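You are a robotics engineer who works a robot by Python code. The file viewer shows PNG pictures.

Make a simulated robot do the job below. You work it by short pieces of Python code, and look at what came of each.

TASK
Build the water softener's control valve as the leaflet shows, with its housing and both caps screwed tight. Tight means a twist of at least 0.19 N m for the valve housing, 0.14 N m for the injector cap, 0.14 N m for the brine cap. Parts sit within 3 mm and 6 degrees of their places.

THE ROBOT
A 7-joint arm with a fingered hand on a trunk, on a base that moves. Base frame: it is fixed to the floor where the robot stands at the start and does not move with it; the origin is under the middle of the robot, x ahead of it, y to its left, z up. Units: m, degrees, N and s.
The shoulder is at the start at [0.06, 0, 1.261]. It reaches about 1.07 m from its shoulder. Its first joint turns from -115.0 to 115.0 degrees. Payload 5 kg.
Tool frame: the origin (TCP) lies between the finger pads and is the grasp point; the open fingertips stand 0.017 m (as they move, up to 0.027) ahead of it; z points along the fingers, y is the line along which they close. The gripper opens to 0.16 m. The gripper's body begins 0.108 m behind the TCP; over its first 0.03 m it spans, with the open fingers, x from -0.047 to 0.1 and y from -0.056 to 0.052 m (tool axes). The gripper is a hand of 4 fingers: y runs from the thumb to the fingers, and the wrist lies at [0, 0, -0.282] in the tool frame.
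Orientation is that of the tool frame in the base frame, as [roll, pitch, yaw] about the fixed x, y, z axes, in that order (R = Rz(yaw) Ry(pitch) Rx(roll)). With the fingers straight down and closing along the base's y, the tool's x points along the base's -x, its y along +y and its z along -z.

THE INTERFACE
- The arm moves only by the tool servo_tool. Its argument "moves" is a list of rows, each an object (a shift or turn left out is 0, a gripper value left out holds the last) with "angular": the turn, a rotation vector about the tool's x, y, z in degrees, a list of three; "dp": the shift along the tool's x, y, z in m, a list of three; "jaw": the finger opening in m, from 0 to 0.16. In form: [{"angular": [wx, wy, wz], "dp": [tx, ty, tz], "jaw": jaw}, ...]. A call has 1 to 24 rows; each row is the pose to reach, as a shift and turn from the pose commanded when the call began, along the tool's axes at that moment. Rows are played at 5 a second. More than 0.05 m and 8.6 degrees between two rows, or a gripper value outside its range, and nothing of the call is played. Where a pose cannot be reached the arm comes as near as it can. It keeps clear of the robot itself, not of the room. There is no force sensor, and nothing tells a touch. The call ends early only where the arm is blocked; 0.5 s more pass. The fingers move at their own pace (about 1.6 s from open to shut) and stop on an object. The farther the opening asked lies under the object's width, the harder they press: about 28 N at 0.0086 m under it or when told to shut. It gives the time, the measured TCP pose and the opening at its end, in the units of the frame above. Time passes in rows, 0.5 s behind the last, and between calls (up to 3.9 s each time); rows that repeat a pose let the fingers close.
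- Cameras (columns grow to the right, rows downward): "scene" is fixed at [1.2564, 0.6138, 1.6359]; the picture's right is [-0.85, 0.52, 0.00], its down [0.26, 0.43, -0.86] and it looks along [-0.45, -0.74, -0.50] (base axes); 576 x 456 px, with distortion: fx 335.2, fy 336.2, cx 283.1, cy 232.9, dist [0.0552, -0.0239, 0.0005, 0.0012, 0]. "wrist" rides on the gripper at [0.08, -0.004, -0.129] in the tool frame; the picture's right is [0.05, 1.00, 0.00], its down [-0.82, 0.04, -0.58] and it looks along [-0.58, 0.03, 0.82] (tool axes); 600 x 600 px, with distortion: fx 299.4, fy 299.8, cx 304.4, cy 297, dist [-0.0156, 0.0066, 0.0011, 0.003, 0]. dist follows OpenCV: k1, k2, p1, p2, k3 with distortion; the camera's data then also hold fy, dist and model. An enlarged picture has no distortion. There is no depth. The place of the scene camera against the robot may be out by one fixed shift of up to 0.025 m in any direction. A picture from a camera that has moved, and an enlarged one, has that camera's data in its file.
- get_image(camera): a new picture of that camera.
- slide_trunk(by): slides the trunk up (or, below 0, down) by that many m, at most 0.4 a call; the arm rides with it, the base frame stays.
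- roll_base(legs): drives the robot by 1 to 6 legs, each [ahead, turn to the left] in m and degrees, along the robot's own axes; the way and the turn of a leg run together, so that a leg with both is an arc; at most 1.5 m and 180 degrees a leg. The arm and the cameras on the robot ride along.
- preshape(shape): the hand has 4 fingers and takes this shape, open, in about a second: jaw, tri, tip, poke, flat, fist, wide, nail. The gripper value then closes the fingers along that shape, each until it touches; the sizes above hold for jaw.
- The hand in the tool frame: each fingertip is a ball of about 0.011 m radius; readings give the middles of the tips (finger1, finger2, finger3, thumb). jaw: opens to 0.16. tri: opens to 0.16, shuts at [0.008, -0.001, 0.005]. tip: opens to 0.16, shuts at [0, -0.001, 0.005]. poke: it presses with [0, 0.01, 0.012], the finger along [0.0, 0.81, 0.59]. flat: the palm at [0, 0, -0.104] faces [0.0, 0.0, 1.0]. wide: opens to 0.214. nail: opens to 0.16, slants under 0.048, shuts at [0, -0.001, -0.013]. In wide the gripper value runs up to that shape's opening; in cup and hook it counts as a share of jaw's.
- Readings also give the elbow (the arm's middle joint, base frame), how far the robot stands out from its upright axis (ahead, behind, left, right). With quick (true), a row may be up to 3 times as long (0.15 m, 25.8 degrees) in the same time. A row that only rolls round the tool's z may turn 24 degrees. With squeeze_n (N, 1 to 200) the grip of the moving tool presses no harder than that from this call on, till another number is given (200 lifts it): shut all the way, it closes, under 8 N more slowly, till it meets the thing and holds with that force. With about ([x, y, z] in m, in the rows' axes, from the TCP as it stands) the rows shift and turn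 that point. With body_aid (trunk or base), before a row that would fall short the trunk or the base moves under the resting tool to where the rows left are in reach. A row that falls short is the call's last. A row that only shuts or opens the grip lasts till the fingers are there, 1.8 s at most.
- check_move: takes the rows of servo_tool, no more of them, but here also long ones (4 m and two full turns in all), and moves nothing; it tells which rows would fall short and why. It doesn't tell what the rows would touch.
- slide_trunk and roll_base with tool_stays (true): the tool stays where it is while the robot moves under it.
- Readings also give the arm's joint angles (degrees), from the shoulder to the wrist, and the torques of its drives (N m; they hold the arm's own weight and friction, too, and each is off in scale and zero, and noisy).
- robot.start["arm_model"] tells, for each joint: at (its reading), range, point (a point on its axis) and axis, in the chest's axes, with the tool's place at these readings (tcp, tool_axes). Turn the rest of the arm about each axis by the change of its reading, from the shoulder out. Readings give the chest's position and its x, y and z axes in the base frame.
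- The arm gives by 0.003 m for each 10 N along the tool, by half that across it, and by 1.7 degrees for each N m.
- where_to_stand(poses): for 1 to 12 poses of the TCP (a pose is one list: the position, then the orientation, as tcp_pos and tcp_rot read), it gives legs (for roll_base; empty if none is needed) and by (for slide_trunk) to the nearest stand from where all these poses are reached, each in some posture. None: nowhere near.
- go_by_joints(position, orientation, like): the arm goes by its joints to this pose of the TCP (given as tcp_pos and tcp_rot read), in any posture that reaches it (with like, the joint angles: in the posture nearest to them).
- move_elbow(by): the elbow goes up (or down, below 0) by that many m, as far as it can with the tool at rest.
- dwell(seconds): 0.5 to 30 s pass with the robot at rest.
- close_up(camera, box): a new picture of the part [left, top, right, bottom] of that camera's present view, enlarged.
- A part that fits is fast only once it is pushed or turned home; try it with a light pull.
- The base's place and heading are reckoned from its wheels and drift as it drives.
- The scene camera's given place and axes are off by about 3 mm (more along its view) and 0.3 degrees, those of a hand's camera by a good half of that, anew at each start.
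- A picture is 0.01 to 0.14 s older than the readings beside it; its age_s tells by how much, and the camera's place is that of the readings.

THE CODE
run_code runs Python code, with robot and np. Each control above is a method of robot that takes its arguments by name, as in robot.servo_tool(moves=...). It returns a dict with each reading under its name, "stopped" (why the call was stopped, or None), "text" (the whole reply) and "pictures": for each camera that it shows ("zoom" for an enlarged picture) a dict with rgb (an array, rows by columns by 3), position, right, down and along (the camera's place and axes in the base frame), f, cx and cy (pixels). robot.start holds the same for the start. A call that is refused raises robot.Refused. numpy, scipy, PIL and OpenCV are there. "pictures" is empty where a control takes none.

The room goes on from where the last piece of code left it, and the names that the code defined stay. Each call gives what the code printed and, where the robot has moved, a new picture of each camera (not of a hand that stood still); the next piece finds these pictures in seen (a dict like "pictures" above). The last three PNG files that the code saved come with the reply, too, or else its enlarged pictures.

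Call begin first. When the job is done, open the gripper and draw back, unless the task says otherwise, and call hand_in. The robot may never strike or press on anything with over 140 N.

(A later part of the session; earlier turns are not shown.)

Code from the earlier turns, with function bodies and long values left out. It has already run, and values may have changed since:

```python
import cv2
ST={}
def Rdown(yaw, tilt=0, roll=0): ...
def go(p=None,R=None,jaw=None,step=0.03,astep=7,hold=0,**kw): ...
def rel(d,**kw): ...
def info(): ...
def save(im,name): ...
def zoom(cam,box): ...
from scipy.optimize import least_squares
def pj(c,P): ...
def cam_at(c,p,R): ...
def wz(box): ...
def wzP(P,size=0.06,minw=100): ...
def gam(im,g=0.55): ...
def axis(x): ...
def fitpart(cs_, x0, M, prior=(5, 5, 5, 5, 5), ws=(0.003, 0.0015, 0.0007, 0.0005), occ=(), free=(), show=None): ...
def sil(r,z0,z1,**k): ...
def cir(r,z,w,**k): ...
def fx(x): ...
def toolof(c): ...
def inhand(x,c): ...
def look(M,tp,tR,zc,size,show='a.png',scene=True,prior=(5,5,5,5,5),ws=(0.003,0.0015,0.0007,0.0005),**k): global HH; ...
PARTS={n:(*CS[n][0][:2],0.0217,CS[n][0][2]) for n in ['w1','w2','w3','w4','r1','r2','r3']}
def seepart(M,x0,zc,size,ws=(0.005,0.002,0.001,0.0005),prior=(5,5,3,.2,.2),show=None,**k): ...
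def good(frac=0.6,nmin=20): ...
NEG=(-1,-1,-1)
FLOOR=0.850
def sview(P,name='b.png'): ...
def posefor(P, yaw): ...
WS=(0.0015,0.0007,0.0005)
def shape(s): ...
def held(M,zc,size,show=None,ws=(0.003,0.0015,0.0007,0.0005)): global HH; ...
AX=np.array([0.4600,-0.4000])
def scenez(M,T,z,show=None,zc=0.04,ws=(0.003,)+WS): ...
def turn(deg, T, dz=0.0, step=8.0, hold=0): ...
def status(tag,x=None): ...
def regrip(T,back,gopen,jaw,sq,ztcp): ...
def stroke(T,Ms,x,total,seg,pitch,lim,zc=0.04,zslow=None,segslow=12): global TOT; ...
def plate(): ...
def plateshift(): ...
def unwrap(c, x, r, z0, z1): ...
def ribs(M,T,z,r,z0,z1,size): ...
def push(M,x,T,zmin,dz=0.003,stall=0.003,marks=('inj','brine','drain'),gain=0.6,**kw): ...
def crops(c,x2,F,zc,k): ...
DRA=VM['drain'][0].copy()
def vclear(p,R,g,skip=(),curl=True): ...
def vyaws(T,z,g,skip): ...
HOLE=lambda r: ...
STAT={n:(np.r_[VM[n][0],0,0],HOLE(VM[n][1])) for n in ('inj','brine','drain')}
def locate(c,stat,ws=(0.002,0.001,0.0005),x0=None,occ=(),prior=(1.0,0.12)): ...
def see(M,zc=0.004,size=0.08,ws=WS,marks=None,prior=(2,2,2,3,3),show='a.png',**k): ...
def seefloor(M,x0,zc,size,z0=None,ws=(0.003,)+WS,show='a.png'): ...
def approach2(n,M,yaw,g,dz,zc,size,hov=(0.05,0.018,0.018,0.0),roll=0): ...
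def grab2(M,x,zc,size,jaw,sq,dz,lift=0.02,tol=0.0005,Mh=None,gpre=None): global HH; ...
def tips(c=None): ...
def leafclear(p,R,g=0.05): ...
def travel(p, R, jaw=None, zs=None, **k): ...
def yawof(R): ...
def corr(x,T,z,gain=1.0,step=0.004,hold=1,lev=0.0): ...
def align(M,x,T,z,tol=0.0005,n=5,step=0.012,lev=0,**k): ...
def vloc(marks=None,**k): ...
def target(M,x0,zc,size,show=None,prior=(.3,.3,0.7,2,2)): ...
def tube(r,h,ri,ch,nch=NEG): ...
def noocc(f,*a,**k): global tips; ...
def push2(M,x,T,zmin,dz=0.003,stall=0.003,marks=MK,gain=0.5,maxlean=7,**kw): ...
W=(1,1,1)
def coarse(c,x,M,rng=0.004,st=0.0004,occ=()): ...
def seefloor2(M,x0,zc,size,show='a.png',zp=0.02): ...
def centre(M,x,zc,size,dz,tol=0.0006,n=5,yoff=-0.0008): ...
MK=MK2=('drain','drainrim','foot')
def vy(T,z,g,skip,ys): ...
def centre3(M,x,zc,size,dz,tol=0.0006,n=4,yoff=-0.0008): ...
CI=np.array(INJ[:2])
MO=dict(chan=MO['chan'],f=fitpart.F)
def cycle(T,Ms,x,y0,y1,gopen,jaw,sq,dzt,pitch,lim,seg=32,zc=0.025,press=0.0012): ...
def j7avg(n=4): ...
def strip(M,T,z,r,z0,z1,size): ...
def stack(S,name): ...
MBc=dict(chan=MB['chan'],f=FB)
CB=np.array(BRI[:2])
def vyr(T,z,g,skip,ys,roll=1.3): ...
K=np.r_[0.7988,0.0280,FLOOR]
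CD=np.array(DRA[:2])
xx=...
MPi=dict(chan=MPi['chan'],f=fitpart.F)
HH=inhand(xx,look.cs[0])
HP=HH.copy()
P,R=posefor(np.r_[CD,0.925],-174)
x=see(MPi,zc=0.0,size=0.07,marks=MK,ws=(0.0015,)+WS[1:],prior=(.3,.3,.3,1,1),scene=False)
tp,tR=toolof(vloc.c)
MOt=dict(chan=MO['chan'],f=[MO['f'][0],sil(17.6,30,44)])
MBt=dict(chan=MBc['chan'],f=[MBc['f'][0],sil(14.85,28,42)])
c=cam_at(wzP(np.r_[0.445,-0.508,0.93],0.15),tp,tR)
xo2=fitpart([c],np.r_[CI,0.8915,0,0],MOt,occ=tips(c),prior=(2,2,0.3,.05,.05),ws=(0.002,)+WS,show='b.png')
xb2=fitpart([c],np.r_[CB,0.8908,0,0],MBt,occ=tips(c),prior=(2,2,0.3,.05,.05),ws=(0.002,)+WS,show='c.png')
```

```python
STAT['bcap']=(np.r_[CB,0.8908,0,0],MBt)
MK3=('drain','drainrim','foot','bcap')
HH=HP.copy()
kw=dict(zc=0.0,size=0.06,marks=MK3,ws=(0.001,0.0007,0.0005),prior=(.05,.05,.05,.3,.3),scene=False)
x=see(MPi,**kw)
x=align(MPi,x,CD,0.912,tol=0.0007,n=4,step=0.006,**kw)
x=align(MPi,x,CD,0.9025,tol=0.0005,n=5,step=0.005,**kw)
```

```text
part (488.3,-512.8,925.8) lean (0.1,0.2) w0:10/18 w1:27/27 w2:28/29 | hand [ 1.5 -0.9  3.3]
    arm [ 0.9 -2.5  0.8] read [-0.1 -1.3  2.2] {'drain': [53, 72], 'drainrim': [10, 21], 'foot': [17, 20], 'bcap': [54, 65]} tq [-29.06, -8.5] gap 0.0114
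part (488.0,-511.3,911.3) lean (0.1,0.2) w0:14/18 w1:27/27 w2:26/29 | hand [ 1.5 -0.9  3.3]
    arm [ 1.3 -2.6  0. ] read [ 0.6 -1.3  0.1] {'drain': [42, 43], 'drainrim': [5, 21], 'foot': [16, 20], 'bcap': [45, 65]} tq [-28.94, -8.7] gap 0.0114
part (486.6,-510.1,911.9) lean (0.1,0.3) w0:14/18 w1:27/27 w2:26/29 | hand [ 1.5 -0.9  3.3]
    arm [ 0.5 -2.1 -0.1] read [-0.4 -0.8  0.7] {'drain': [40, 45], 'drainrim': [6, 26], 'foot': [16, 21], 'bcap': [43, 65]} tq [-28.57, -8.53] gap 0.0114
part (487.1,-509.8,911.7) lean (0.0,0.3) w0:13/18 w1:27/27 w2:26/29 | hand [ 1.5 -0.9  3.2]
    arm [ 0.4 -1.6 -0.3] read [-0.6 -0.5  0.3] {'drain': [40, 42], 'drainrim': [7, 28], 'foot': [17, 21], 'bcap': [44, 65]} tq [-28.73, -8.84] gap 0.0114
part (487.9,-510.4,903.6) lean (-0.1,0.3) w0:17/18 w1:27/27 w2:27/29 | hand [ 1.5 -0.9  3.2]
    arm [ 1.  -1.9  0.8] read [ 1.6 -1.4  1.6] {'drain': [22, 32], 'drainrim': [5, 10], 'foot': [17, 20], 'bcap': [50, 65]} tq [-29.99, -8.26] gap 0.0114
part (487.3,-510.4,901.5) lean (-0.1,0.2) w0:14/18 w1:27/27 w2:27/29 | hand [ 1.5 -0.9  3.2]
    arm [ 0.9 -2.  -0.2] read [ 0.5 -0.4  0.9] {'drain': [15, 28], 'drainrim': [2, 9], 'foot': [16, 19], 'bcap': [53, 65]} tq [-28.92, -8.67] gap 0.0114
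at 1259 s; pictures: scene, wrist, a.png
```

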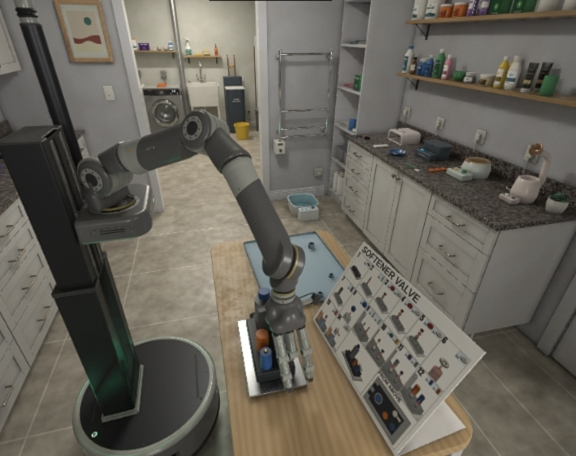

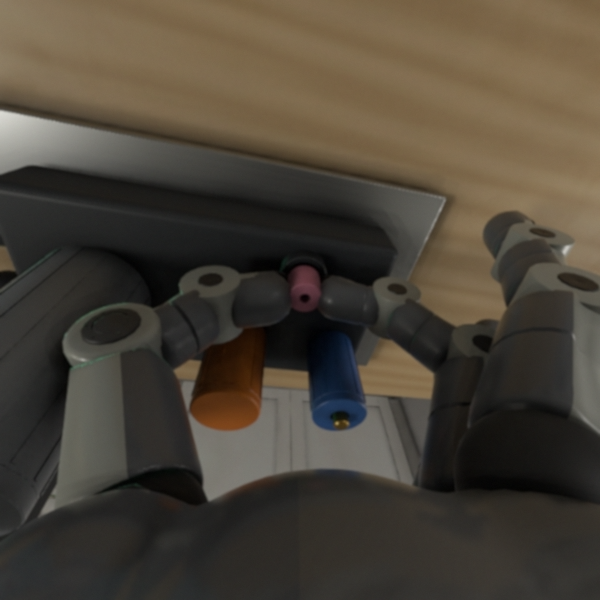

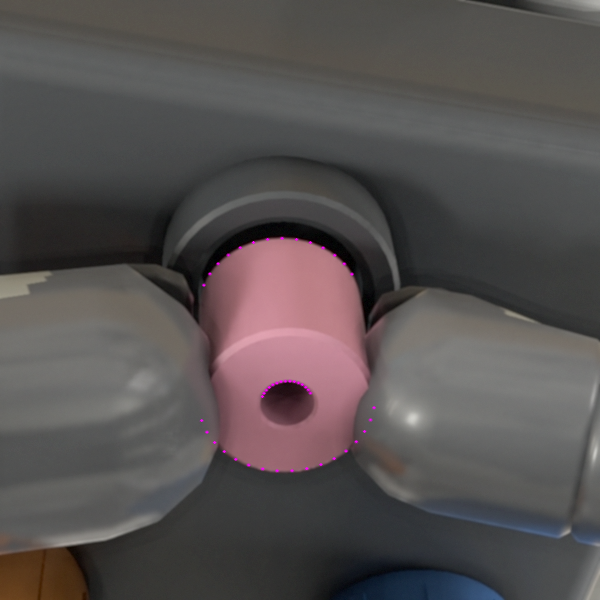

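```python
kw['marks']=('foot','bcap','drainnear')
c=look.cs[0]
Mn=dict(chan=(1,1,1),f=[cir(9.45,0,(-50,50),chan=NEG),cir(12.1,-0.5,(-60,60),chan=W)])
xn=fitpart([c],np.r_[CD,0.8992,0,0],Mn,prior=(2,2,0.01,.01,.01),ws=(0.0012,0.0007,0.0005),show='b.png',free=[(0,'r'),(1,'z')]);print(fx(xn),fitpart.q,fitpart.y[5:])
STAT['drainnear']=(xn,dict(chan=None,f=fitpart.F))
T=CD+(xn[:2]-CD)*0.5
kw['prior']=(.3,.3,.3,1.5,1.5)
x=push2(MPi,x,T,0.8945,dz=0.002,stall=0.0015,gain=0.6,maxlean=5,**kw)
```

```text
(487.4,-510.6,899.2) lean (-0.0,0.0) w0:21/21 w1:24/24 [-0.99398412  0.97029013]
part (487.3,-510.7,899.6) lean (0.3,0.3) w0:18/18 w1:27/27 w2:26/29 | hand [ 1.6 -0.9  2.9]
    arm [ 0.8 -2.2 -0.4] read [ 0.7 -1.2 -0.1] {'foot': [13, 17], 'bcap': [59, 63], 'drainnear': [22, 43]} tq [-29.53, -8.53] gap 0.0114
part (487.3,-510.5,898.7) lean (0.6,0.3) w0:18/19 w1:20/26 w2:24/29 | hand [ 1.5 -0.9  3. ]
    arm [ 0.9 -2.1  0.7] read [ 0.4 -0.8 -0.3] {'foot': [12, 17], 'bcap': [57, 62], 'drainnear': [21, 30]} tq [-27.65, -7.92] gap 0.0117
part (487.0,-510.5,898.0) lean (-1.0,-0.5) w0:19/20 w1:17/23 w2:27/29 | hand [ 1.4 -0.8  2.5]
    arm [ 0.6 -2.   1.5] read [-0.6 -0.6  2.6] {'foot': [12, 17], 'bcap': [59, 62], 'drainnear': [23, 32]} tq [-27.11, -7.15] gap 0.0119
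asked z 895.5
at 1261 s; pictures: scene, wrist, b.png, a.png
```

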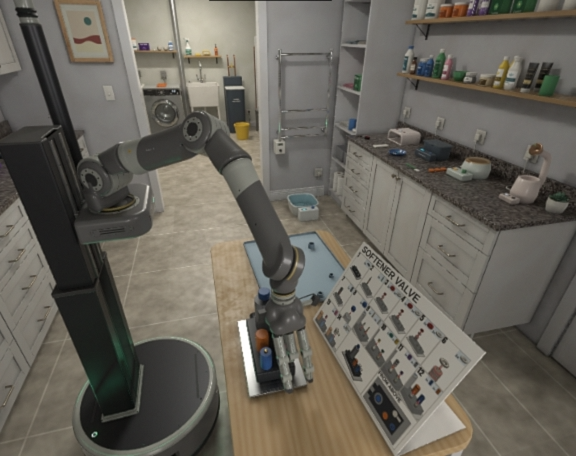

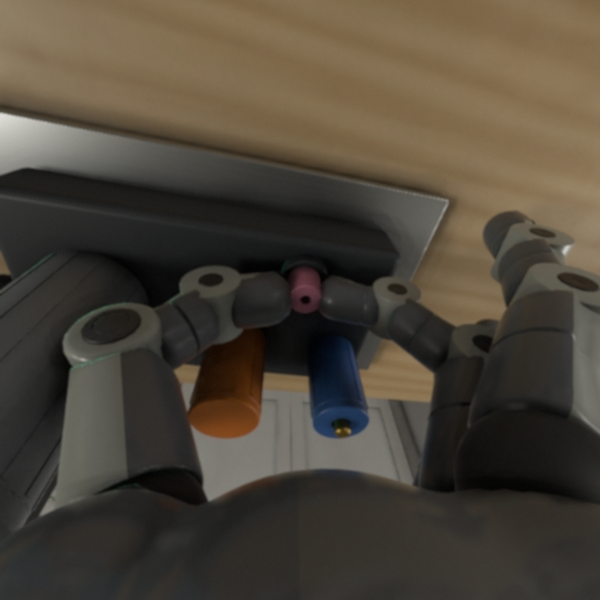

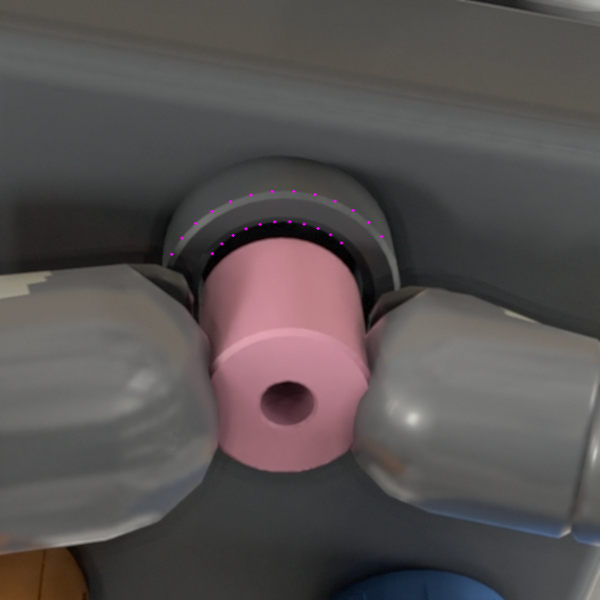

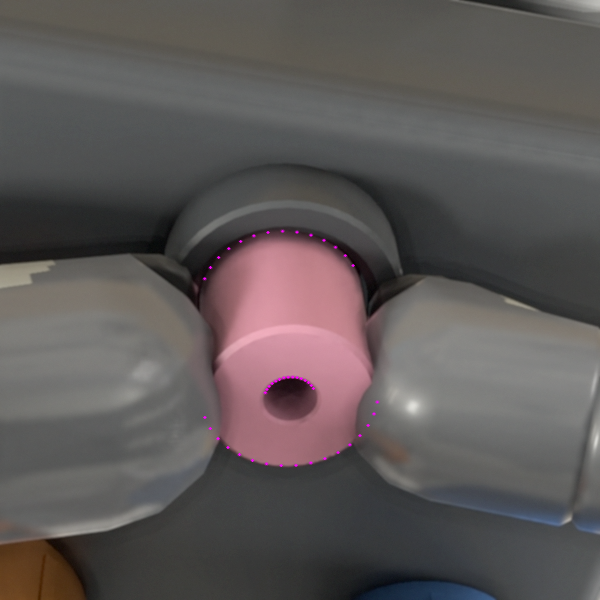

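```python
rel((0.0002,0,0.0012));status('eased')
go(jaw=0.018,hold=3);status('open')
vloc(kw['marks'])
MPt=dict(chan=MPi['chan'],f=[MPi['f'][0],MPi['f'][2]])
c=cam_at(wzP(np.r_[CD,0.903],0.05),*toolof(vloc.c));save(gam(c['rgb'],0.75),'b.png')
xp=fitpart([c],np.r_[CD,0.892,0,0],MPt,occ=tips(c),prior=(.3,.3,5,1,1),ws=(0.003,)+WS,show='a.png');print(fx(xp),fitpart.q)
```

```text
eased  tq -27.53 -7.94 j7 -0.27 q7 -1.4 err [-0.9 -0.7  1.5] yaw err 0.0 gap 0.0119 tipx -0.0002 -0.0003
open  tq -29.38 -8.65 j7 -0.24 q7 -1.4 err [-0.7 -0.2  0.9] yaw err 0.1 gap 0.0182 tipx 0.0002 0.0007
(487.3,-511.0,892.0) lean (-0.2,-0.4) w0:22/33 w1:27/29
at 1263 s; pictures: scene, wrist, b.png, a.png
```

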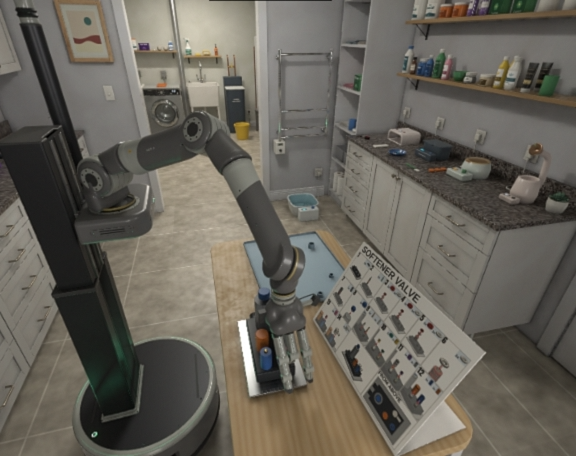

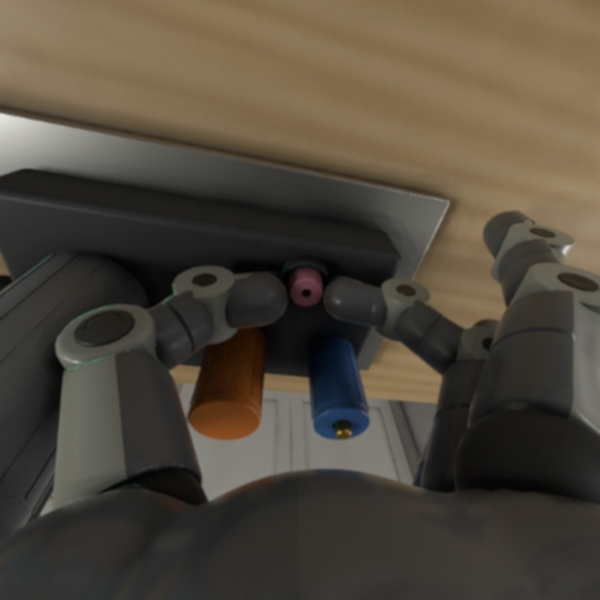

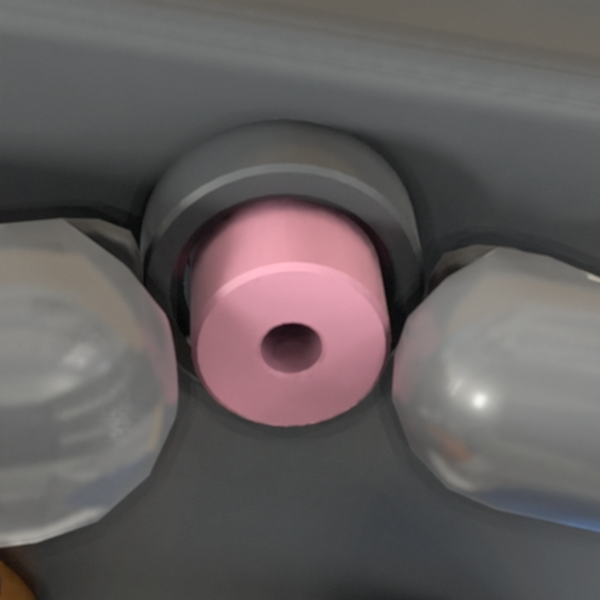

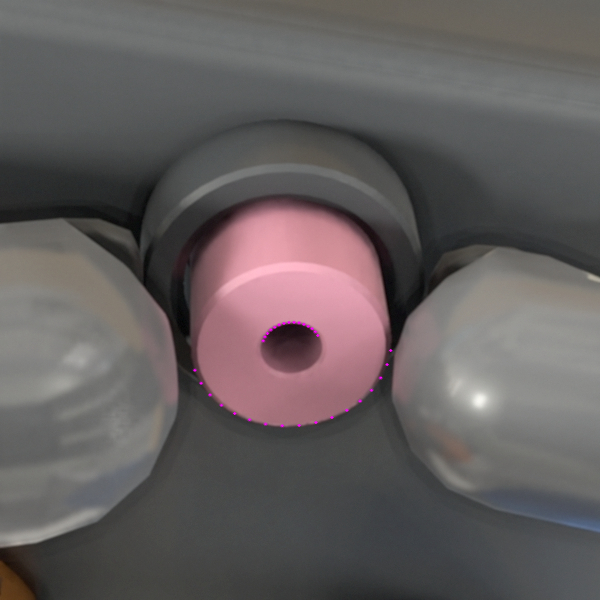

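```python
rel((0,0,0.016),step=0.006)
go(jaw=0.002,hold=3,squeeze_n=6)
go(np.r_[CD+[0,0.001],0.913])
for z in (0.910,0.9075,0.905,0.9025):
    go(np.r_[ST['cp'][:2],z]);status(z)
    if ST['r']['joint torques'][1]>-25.5: break
rel((0,0,0.05),step=0.01);go(jaw=0.03,hold=2)
rel((0,0,0.03));go(None,Rdown(-135))
vloc(('foot','bcap','drainnear'))
xp=target(MPt,np.r_[CD,0.8915,0,0],0.012,0.05,show='a.png',prior=(1,1,3,1.5,1.5))
```

```text
0.91  tq -28.54 -7.77 j7 -0.23 q7 -1.2 err [ 0.7 -1.2  1.9] yaw err 0.1 gap 0.0002 tipx 0.0001 0.001
0.9075  tq -26.64 -7.92 j7 -0.25 q7 -1.2 err [ 0.8 -1.1  4.1] yaw err 0.1 gap 0.0002 tipx 0.0001 0.0003
0.905  tq -24.98 -7.22 j7 -0.21 q7 -1.2 err [ 1.  -0.7  4.1] yaw err 0.1 gap 0.0002 tipx -0.0004 0.0003
target (487.4,-511.4,892.3) lean (0.5,0.5) w0:33/33 w1:29/29 s0:33/33
at 1273 s; pictures: scene, wrist, a.png
```

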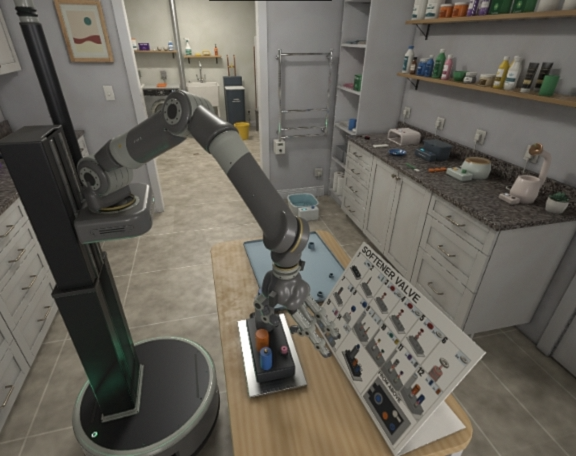

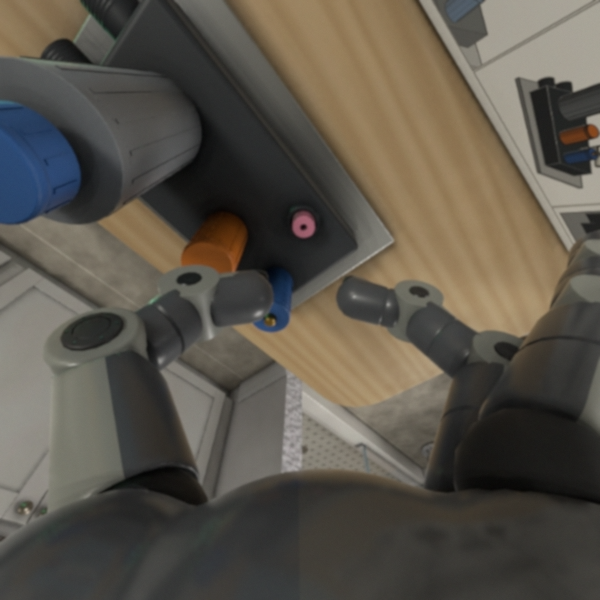

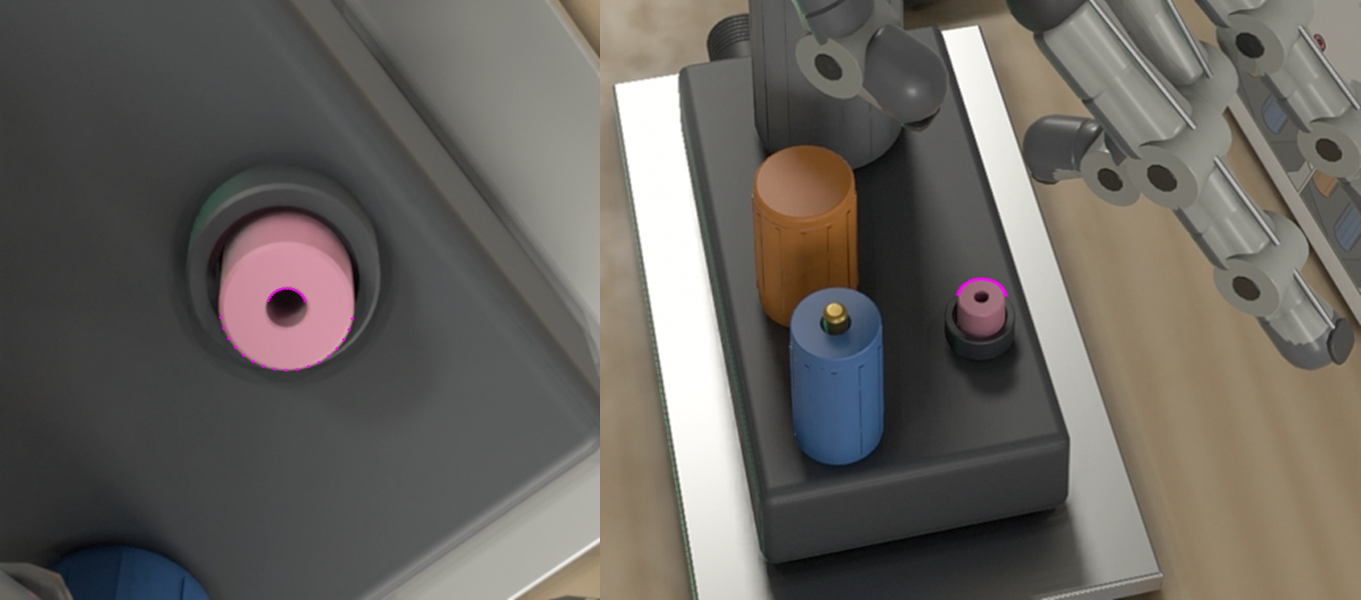

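```python
go(np.r_[0.48,-0.50,1.08],step=0.03)
a=zoom('scene',[360,375,450,446]);save(gam(a['rgb'],0.8),'a.png')
go(np.r_[0.50,-0.54,1.08],Rdown(-92),step=0.03)
b=zoom('wrist',[380,20,600,240]);save(gam(b['rgb'],0.8),'b.png')
```

```text
at 1276 s; pictures: scene, wrist, a.png, b.png
```

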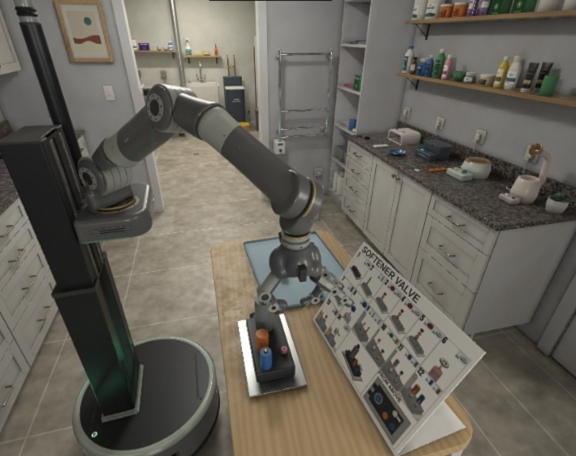

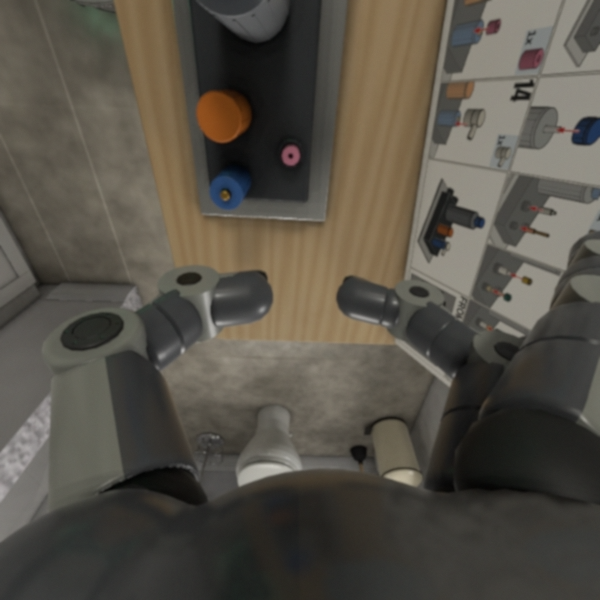

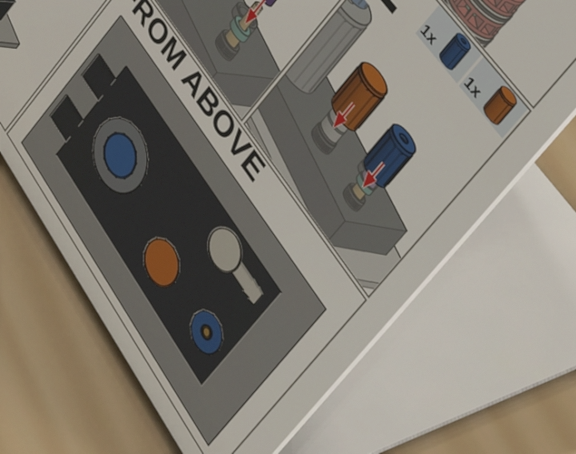

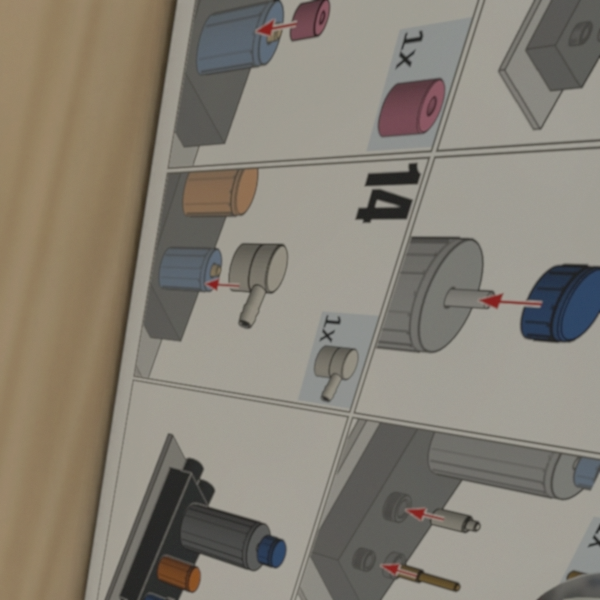

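```python
Hm=cv2.getPerspectiveTransform(np.float32([[127,67],[281,292],[202,384],[57,154]]),np.float32([[54,100],[54,-100],[-54,-100],[-54,100]]))
q=cv2.perspectiveTransform(np.float32([[[225,250],[256,299.5],[161,262],[206.5,331.5],[120,155]]]),Hm)[0];print(q.round(1))
print('spout az on panel',np.degrees(np.arctan2(*(q[1]-q[0])[::-1])),'inj->brine on panel',np.degrees(np.arctan2(*(q[3]-q[2])[::-1])))
print('real inj->brine',np.degrees(np.arctan2(*(CB-CI)[::-1])),'real housing->drain',np.degrees(np.arctan2(*(CD-AX)[::-1])),'panel',np.degrees(np.arctan2(*(q[0]-q[4])[::-1])))
c=wz([150,0,390,240])
def topview(c,cen,z,half,res=0.0002):
    g=np.arange(-half,half,res);X,Y=np.meshgrid(g,-g);P=np.stack([cen[0]+X,cen[1]+Y,np.full_like(X,z)],-1);u=pj(c,P).astype(np.float32)
    return cv2.remap(c['rgb'],u[...,0],u[...,1],cv2.INTER_CUBIC)
save(gam(topview(c,(0.458,-0.49),0.8912,0.085,0.00025),0.6),'a.png')
shape('tip');go(jaw=0.07,hold=3)
K=np.r_[PARTS['elbow'][:2],FLOOR]
travel(K+[-0.003,0.012,0.095],Rdown(14),jaw=0.07)
c=wzP(K+[-0.003,0.012,0.02],0.10);save(gam(c['rgb'],0.9),'b.png');info()
sview(K+[0,0,0.02],'c.png')
```

```text
[[ 33.  -50.4]
 [ 31.2 -90.2]
 [-24.3 -19.7]
 [-23.7 -78.2]
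 [ -0.7  58.7]]
spout az on panel -92.566635 inj->brine on panel -89.46476
real inj->brine -92.49068279735337 real housing->drain -76.10016295494621 panel -72.834274
t 1284.0 p [ 0.58367815 -0.12648816  0.9464    ] err mm [-0.6 -0.9  1.4] rot err [-0.07 -0.12 -0.1 ] gap 0.0704 q [21.1, 41.3, 9.4, 104.7, -21.3, 40.4, -119.5]
at 1284 s; pictures: scene, wrist, a.png, b.png, c.png
```

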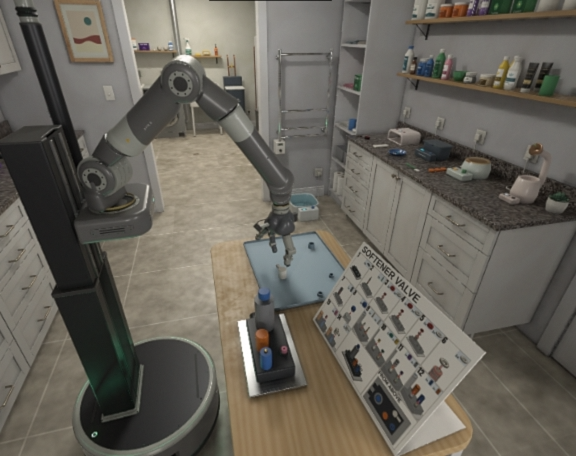

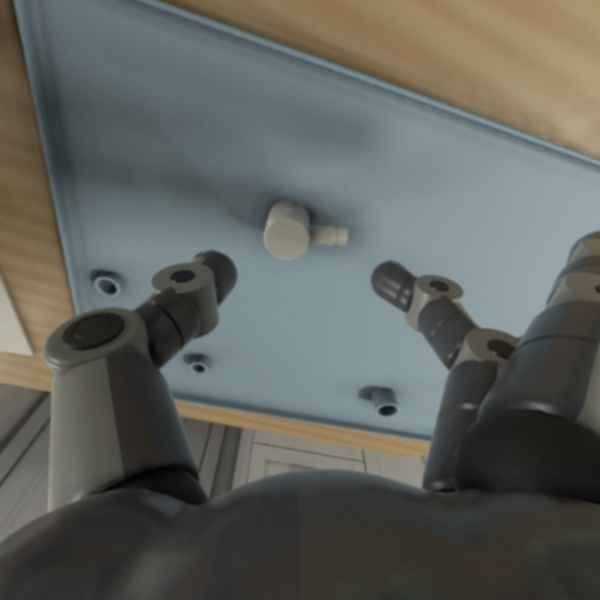

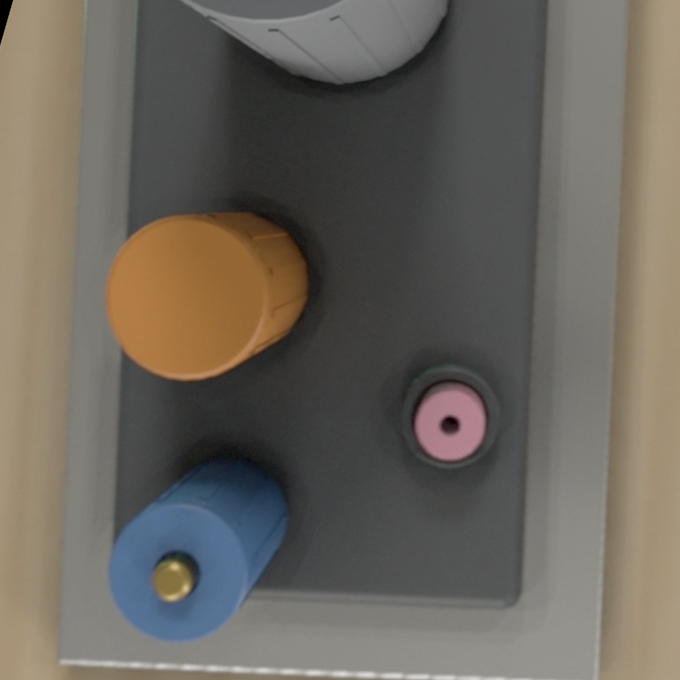

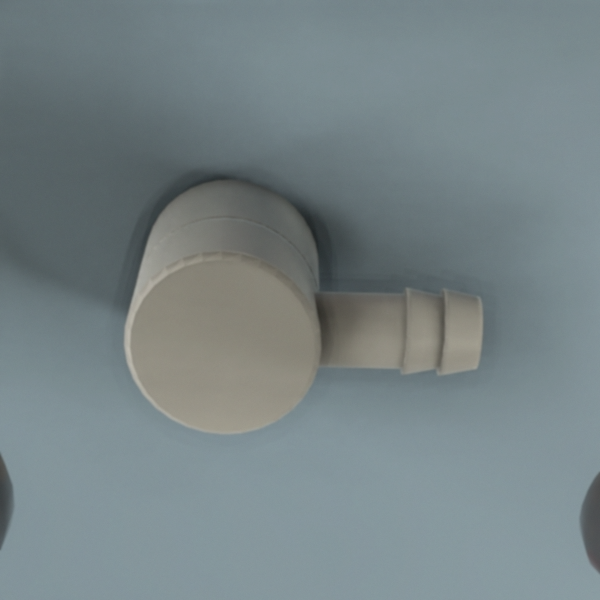

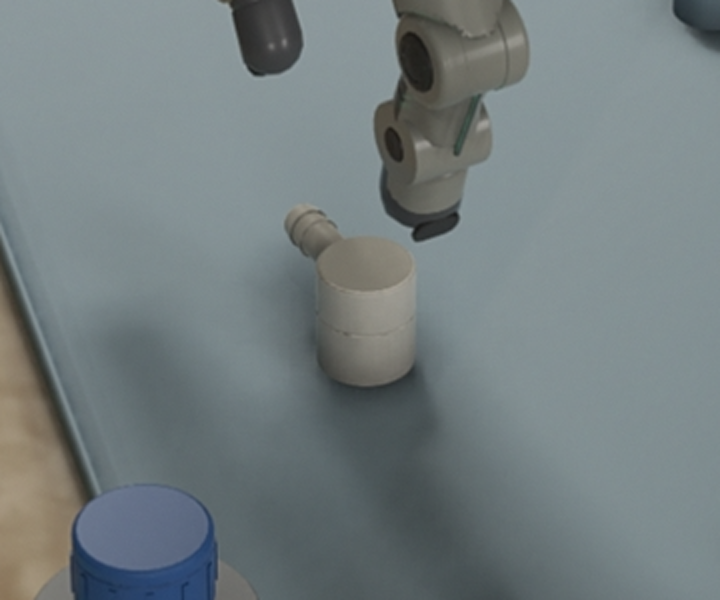

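```python
ECH=(1,0.1,-1)
ME=dict(chan=ECH,f=[cir(15.4,35.6,(110,250)),cir(15.4,0.3,(-55,55)),sil(15.4,3,17)])
xe=fitpart([c],np.r_[K[:2],FLOOR-0.8*(ST['p'][2]-ST['cp'][2]-0.0006),0,0],ME,prior=(5,5,0.02,.05,.05),ws=(0.004,0.002,0.001,0.0005),free=[((0,1,2),'r'),(0,'z')],show='a.png');print(fx(xe),fitpart.q,fitpart.y[5:])
ME=dict(chan=ECH,f=fitpart.F)
def spout(c,x,az,hs,s=(0.018,0.028,0.037,0.040),chan=ECH,show=None,w=0.003):
    # edges of the spout in a view laid flat at its height; gives its azimuth, its offset from the body's axis, its radius and its length
    n=axis(x);C=x[:3]+n*hs
    for it in range(2):
        d=np.array([np.cos(np.radians(az)),np.sin(np.radians(az)),0]);d-=n*(d@n);d/=np.linalg.norm(d)
        v=c['position']-(C+d*0.03);v-=d*(v@d);v/=np.linalg.norm(v);e=np.cross(v,d)
        ss=np.arange(0,0.05,0.0001);tt=np.arange(-0.012,0.012,0.0001);S_,T_=np.meshgrid(ss,tt)
        u=pj(c,C+S_[...,None]*d+T_[...,None]*e).astype(np.float32);im=cv2.remap(c['rgb'],u[...,0],u[...,1],cv2.INTER_CUBIC)
        I=cv2.GaussianBlur(im.astype(np.float32),(0,0),1.5);G=np.linalg.norm(np.gradient(I,axis=0),axis=-1) if chan is None else np.abs(np.gradient(I@np.array(chan,np.float32),axis=0))
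        ii=np.where((ss>s[0])&(ss<s[3]))[0];up=(tt>0.0062-w)&(tt<0.0062+w);dn=(tt<-0.0062+w)&(tt>-0.0062-w)
        a=tt[up][G[up][:,ii].argmax(0)];b=tt[dn][G[dn][:,ii].argmax(0)];m=(a+b)/2
        p=least_squares(lambda p:(m-p[0]-p[1]*ss[ii])*1e3,[np.median(m),0],loss='cauchy',f_scale=0.08).x
        az+=np.degrees(p[1])
    row=np.abs(np.gradient((I@np.array(chan or (1,1,1),np.float32))[np.abs(tt-p[0])<0.002].mean(0)));L=ss[ss>0.036][row[ss>0.036].argmax()]
    if show:
        for k,aa,bb in zip(ii[::5],a[::5],b[::5]):
            for t_ in (aa,bb): cv2.circle(im,(int(k),int(round((t_+0.012)/0.0001))),1,(255,0,255),-1)
        save(cv2.resize(gam(im,0.8),None,fx=2,fy=2),show)
    return az,p[0],np.median((a-b)[ss[ii]<s[1]])/2,L,e[2]
for hs in (0.024,0.026,0.028): print(hs,np.round(np.array(spout(c,xe,101,hs,show='b.png' if hs==0.026 else None))*[1,1e3,1e3,1e3,1],2))
A=cv2.warpPerspective(gam(a['rgb'],0.8),np.array([[4,0,300],[0,-4,500],[0,0,1.]])@Hm,(600,1000),flags=cv2.INTER_CUBIC)
save(cv2.resize(A[560:960,330:560],None,fx=2.5,fy=2.5,interpolation=cv2.INTER_CUBIC),'c.png')
```

```text
(589.2,-137.2,849.4) lean (-0.0,0.0) w0:29/29 w1:20/20 w2:29/29 [ 0.32527273 -0.47811504]
0.024 [105.33  -1.5    6.12  43.    -0.39]
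0.026 [105.28  -0.69   6.05  42.7   -0.39]
0.028 [105.31   0.08   6.    42.4   -0.39]
at 1284 s; pictures: a.png, b.png, c.png
```

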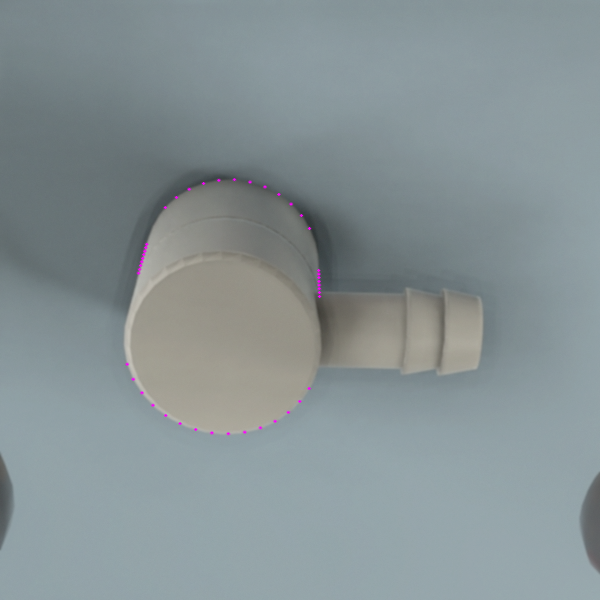

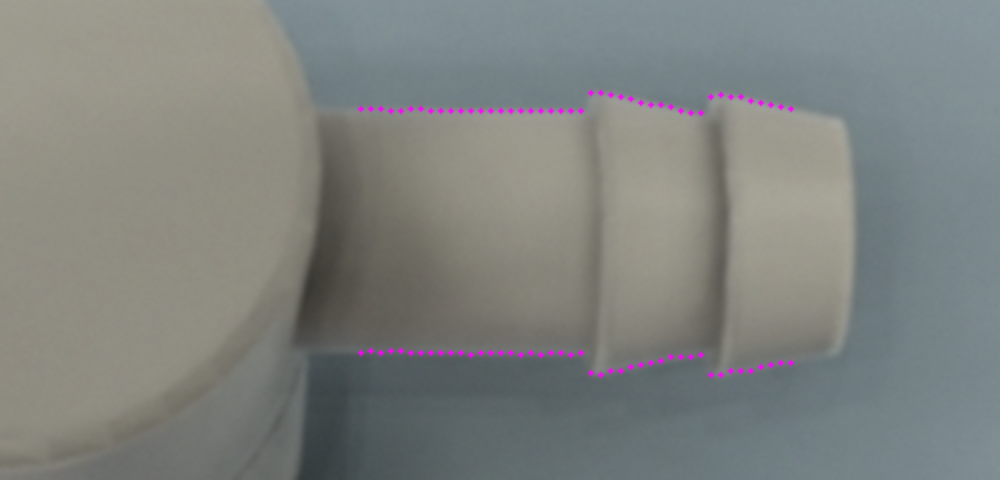

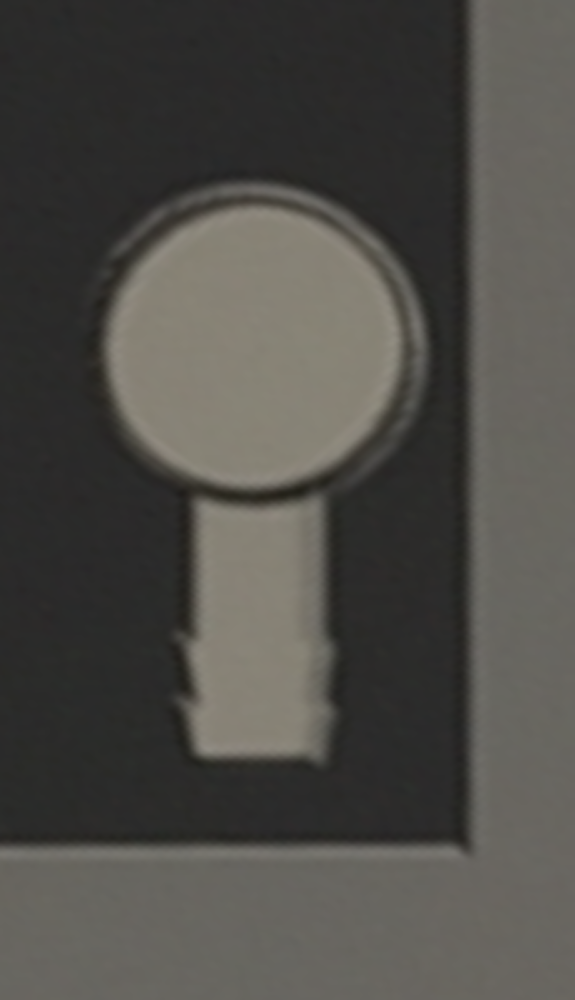

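```python
AZT=-92.5;HS=0.0278
dT=np.array([np.cos(np.radians(AZT)),np.sin(np.radians(AZT)),0])
for z in (0.955,0.935,0.9255):
    print(z,[(g,round(a_*1e3,1),b_) for g in (0.056,0.066) for a_,b_ in [vclear(np.r_[CD,z]+dT*0.0143,Rdown(AZT-90,0,1.3),g,('drain',))]])
az0=105.3;d0=np.array([np.cos(np.radians(az0)),np.sin(np.radians(az0)),0])
KE=np.r_[xe[:2]+(ST['p']-ST['cp'])[:2]*0.8,FLOOR];R=Rdown(az0-90,0,1.3)
go(KE+d0*0.0143+[0,0,0.0343+0.025],R,step=0.012)
x=seefloor(ME,KE-(ST['p']-ST['cp'])*0.8,0.025,0.13,show='a.png');print(fx(x),fitpart.q,np.round(np.array(spout(seepart.c,x,az0,HS))*[1,1e3,1e3,1e3,1],2));info();print(ST['r']['fingertips'])
```

```text
0.955 [(0.056, 17.2, 'house'), (0.066, 13.2, 'house')]
0.935 [(0.056, 15.4, 'house'), (0.066, 11.3, 'house')]
0.9255 [(0.056, 11.3, 'body'), (0.066, 11.2, 'body')]
(587.8,-136.9,850.2) lean (0.0,0.0) w0:29/29 w1:14/14 w2:24/24 [105.3   -0.     6.05  42.8   -0.45]
t 1285.0 p [ 0.58593776 -0.12479578  0.9096    ] err mm [ 1.  -0.6  0.3] rot err [-0.17 -0.15 -0.  ] gap 0.0704 q [20.6, 45.9, 8.5, 103.0, -19.3, 37.6, -121.7]
[[0.0299, 0.1246, -0.015], [-0.0002, 0.0462, 0.0061], [-0.0302, 0.1253, -0.0145], [-0.0003, -0.0478, 0.0035]]
at 1285 s; pictures: scene, wrist, a.png
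```

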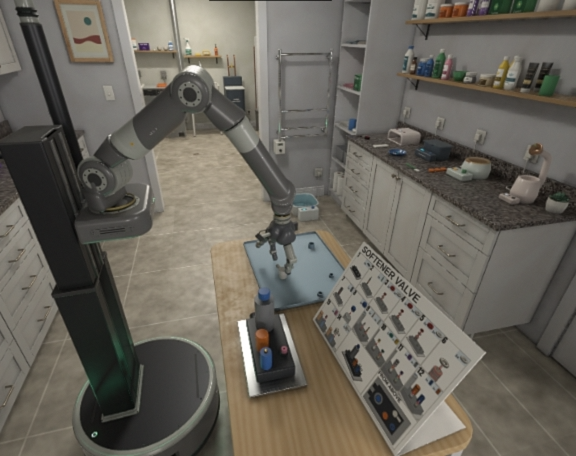

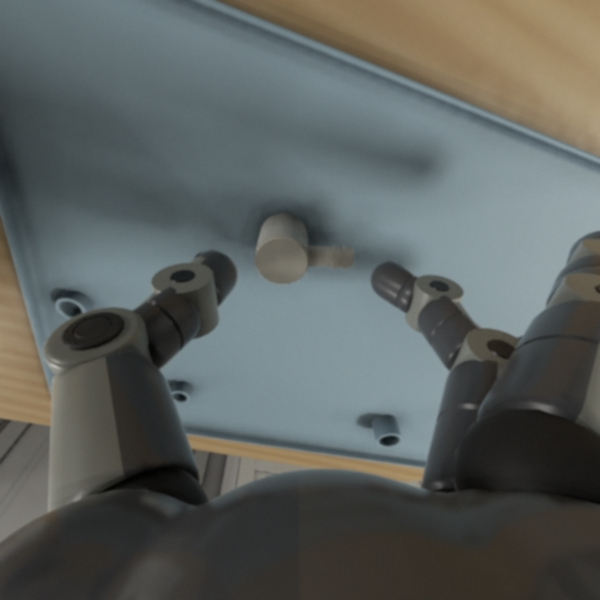

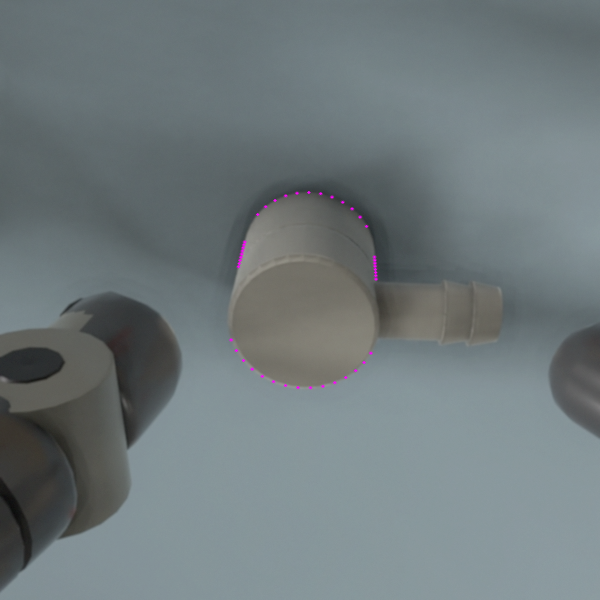

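```python
KE=np.r_[(KE[:2]+x[:2]+(ST['p']-ST['cp'])[:2]*0.8)/2,FLOOR]
go(KE+d0*0.014+[0,0,0.0332],step=0.007)
x=np.r_[KE,0,0]
for i in range(5):
    x=seefloor(ME,x,0.025,0.13,show=None);off=x[:3]+d0*0.014+[0,0,0.0332]-ST['cp'];print(fx(x),fitpart.q,(off*1e3).round(1))
    if np.linalg.norm(off[:2])<0.0006 and abs(off[2])<0.001 or i==4: break
    go(ST['cp']+off*[0.7,0.7,0.6])
r=go(jaw=0.061,hold=2,squeeze_n=8);print(r['finger_gap'],r['fingertips'])
x=seefloor(ME,x,0.025,0.13,show='b.png');print(fx(x),fitpart.q)
r=go(jaw=0.046,hold=3,squeeze_n=8);print(r['finger_gap'],r['fingertips'])
x=seepart(ME,x,0.025,0.13,prior=(3,3,0.5,3,3),ws=(0.002,)+WS,show='a.png');print('closed',fx(x),fitpart.q,np.round(np.array(spout(seepart.c,x,az0,HS))*[1,1e3,1e3,1e3,1],2));HH=inhand(x,seepart.c)
```

```text
(589.9,-135.0,848.7) lean (0.0,0.0) w0:29/29 w1:5/13 w2:17/17 [ 1.2  2.7 -1.3]
(588.8,-135.3,849.1) lean (-0.0,-0.0) w0:29/29 w1:13/13 w2:20/20 [-0.7  0.6 -0.1]
(588.1,-135.2,849.1) lean (-0.0,-0.0) w0:29/29 w1:14/14 w2:23/23 [-0.9  0.3 -0.1]
(588.5,-135.2,848.7) lean (0.0,0.0) w0:29/29 w1:13/13 w2:19/19 [ 0.1 -0.  -0.4]
0.0617 [[0.0304, 0.124, -0.0157], [0.001, 0.0412, 0.0061], [-0.03, 0.1201, -0.0107], [-0.0001, -0.043, 0.0045]]
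(588.7,-135.2,848.7) lean (0.0,0.0) w0:29/29 w1:13/13 w2:18/18
0.0526 [[0.0303, 0.0984, 0.0025], [0.0001, 0.0361, 0.0059], [-0.0304, 0.1063, -0.0001], [0.0002, -0.0401, 0.0039]]
closed (588.4,-134.4,848.7) lean (0.7,0.3) w0:27/28 w1:14/14 w2:16/17 [105.04   0.16   6.1   43.2   -0.52]
at 1290 s; pictures: scene, wrist, b.png, a.png
```

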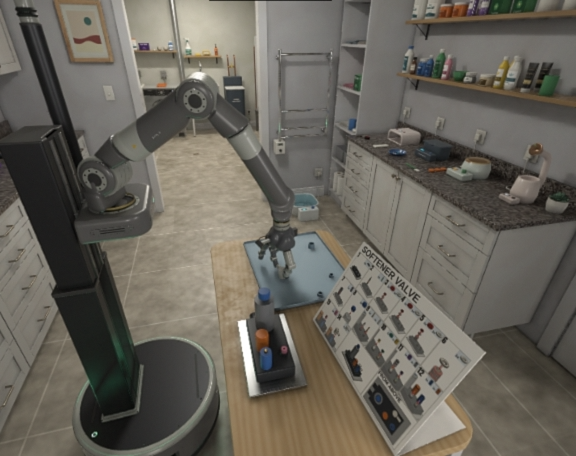

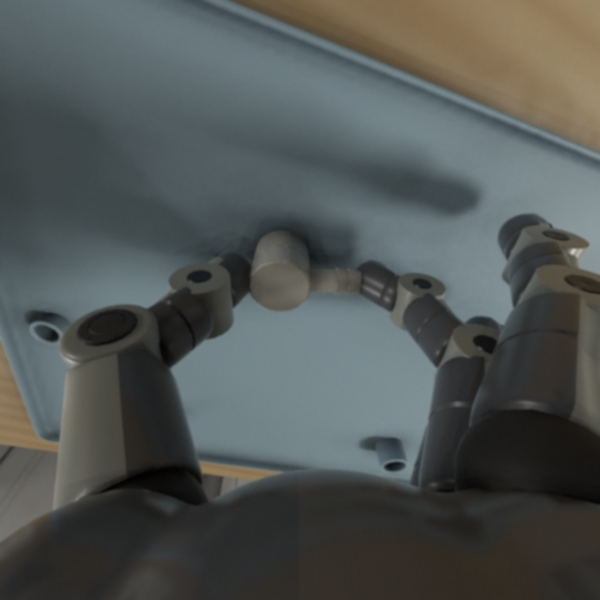

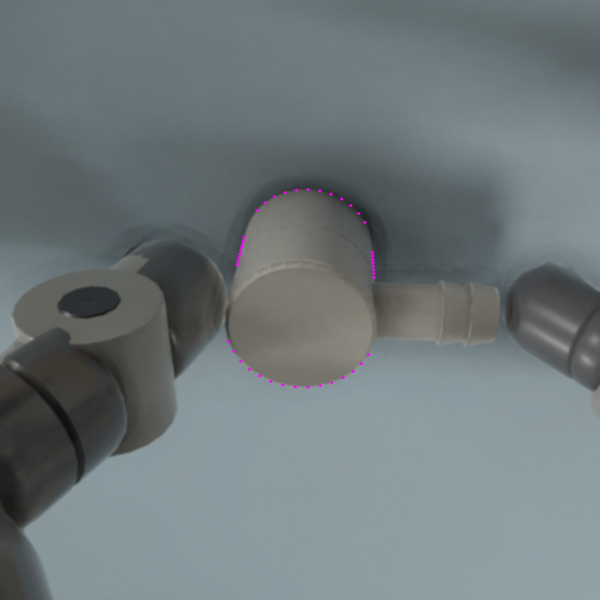

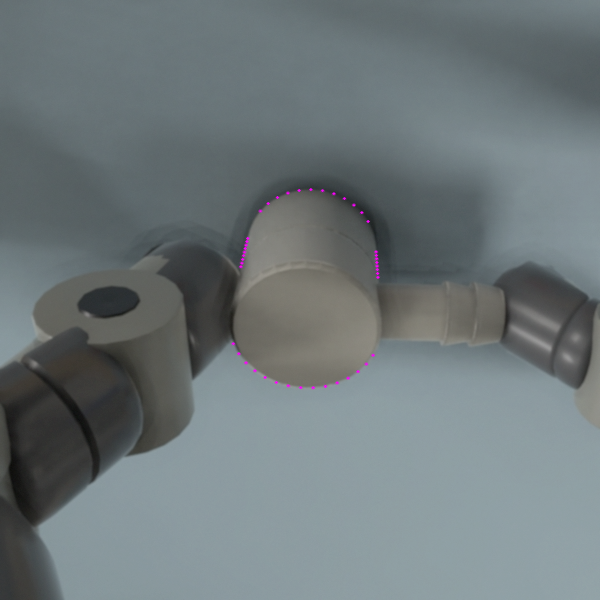

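```python
rel((0,0,0.015),step=0.004,hold=1)
x=held(ME,0.025,0.13,show='b.png',ws=(0.002,)+WS);s_=spout(seepart.c,x,az0,HS);print(np.round(np.array(s_)*[1,1e3,1e3,1e3,1],2))
assert np.hypot(*x[3:])<5 and abs(x[2]-0.865)<0.004
print(min(leafclear(ST['cp'],Rdown(y),0.056) for y in range(-185,16,10)))
turn(s_[0]-AZT,x[:2],step=7,hold=1)
x=held(ME,0.025,0.13,show='a.png',ws=(0.002,)+WS);s_=spout(seepart.c,x,AZT,HS);print(np.round(np.array(s_)*[1,1e3,1e3,1e3,1],2));info();print(yawof(ST['cR']))
```

```text
held (588.6,-134.4,863.2) lean (1.1,0.4) w0:26/28 w1:21/21 w2:17/20 hand [ -0.4 -14.   33.9] gap 0.0526 spare [0.0298, 0.0939, 0.0038]
[105.29   0.16   6.05  43.3   -0.52]
0.09442565855488172
held (588.8,-134.4,863.8) lean (-0.4,-0.2) w0:28/29 w1:23/23 w2:21/21 hand [ -0.2 -13.9  33.2] gap 0.0525 spare [0.0298, 0.0939, 0.0038]
[-92.75   0.14   6.05  43.    -0.52]
t 1298.2 p [ 0.58978387 -0.14949512  0.8973    ] err mm [ 1.4 -1.9 -0. ] rot err [ 0.1   0.1  -0.21] gap 0.0525 q [-14.7, 56.2, -39.5, 101.3, 37.6, 48.5, 28.0]
-182.4930947093964
at 1298 s; pictures: scene, wrist, b.png, a.png
```

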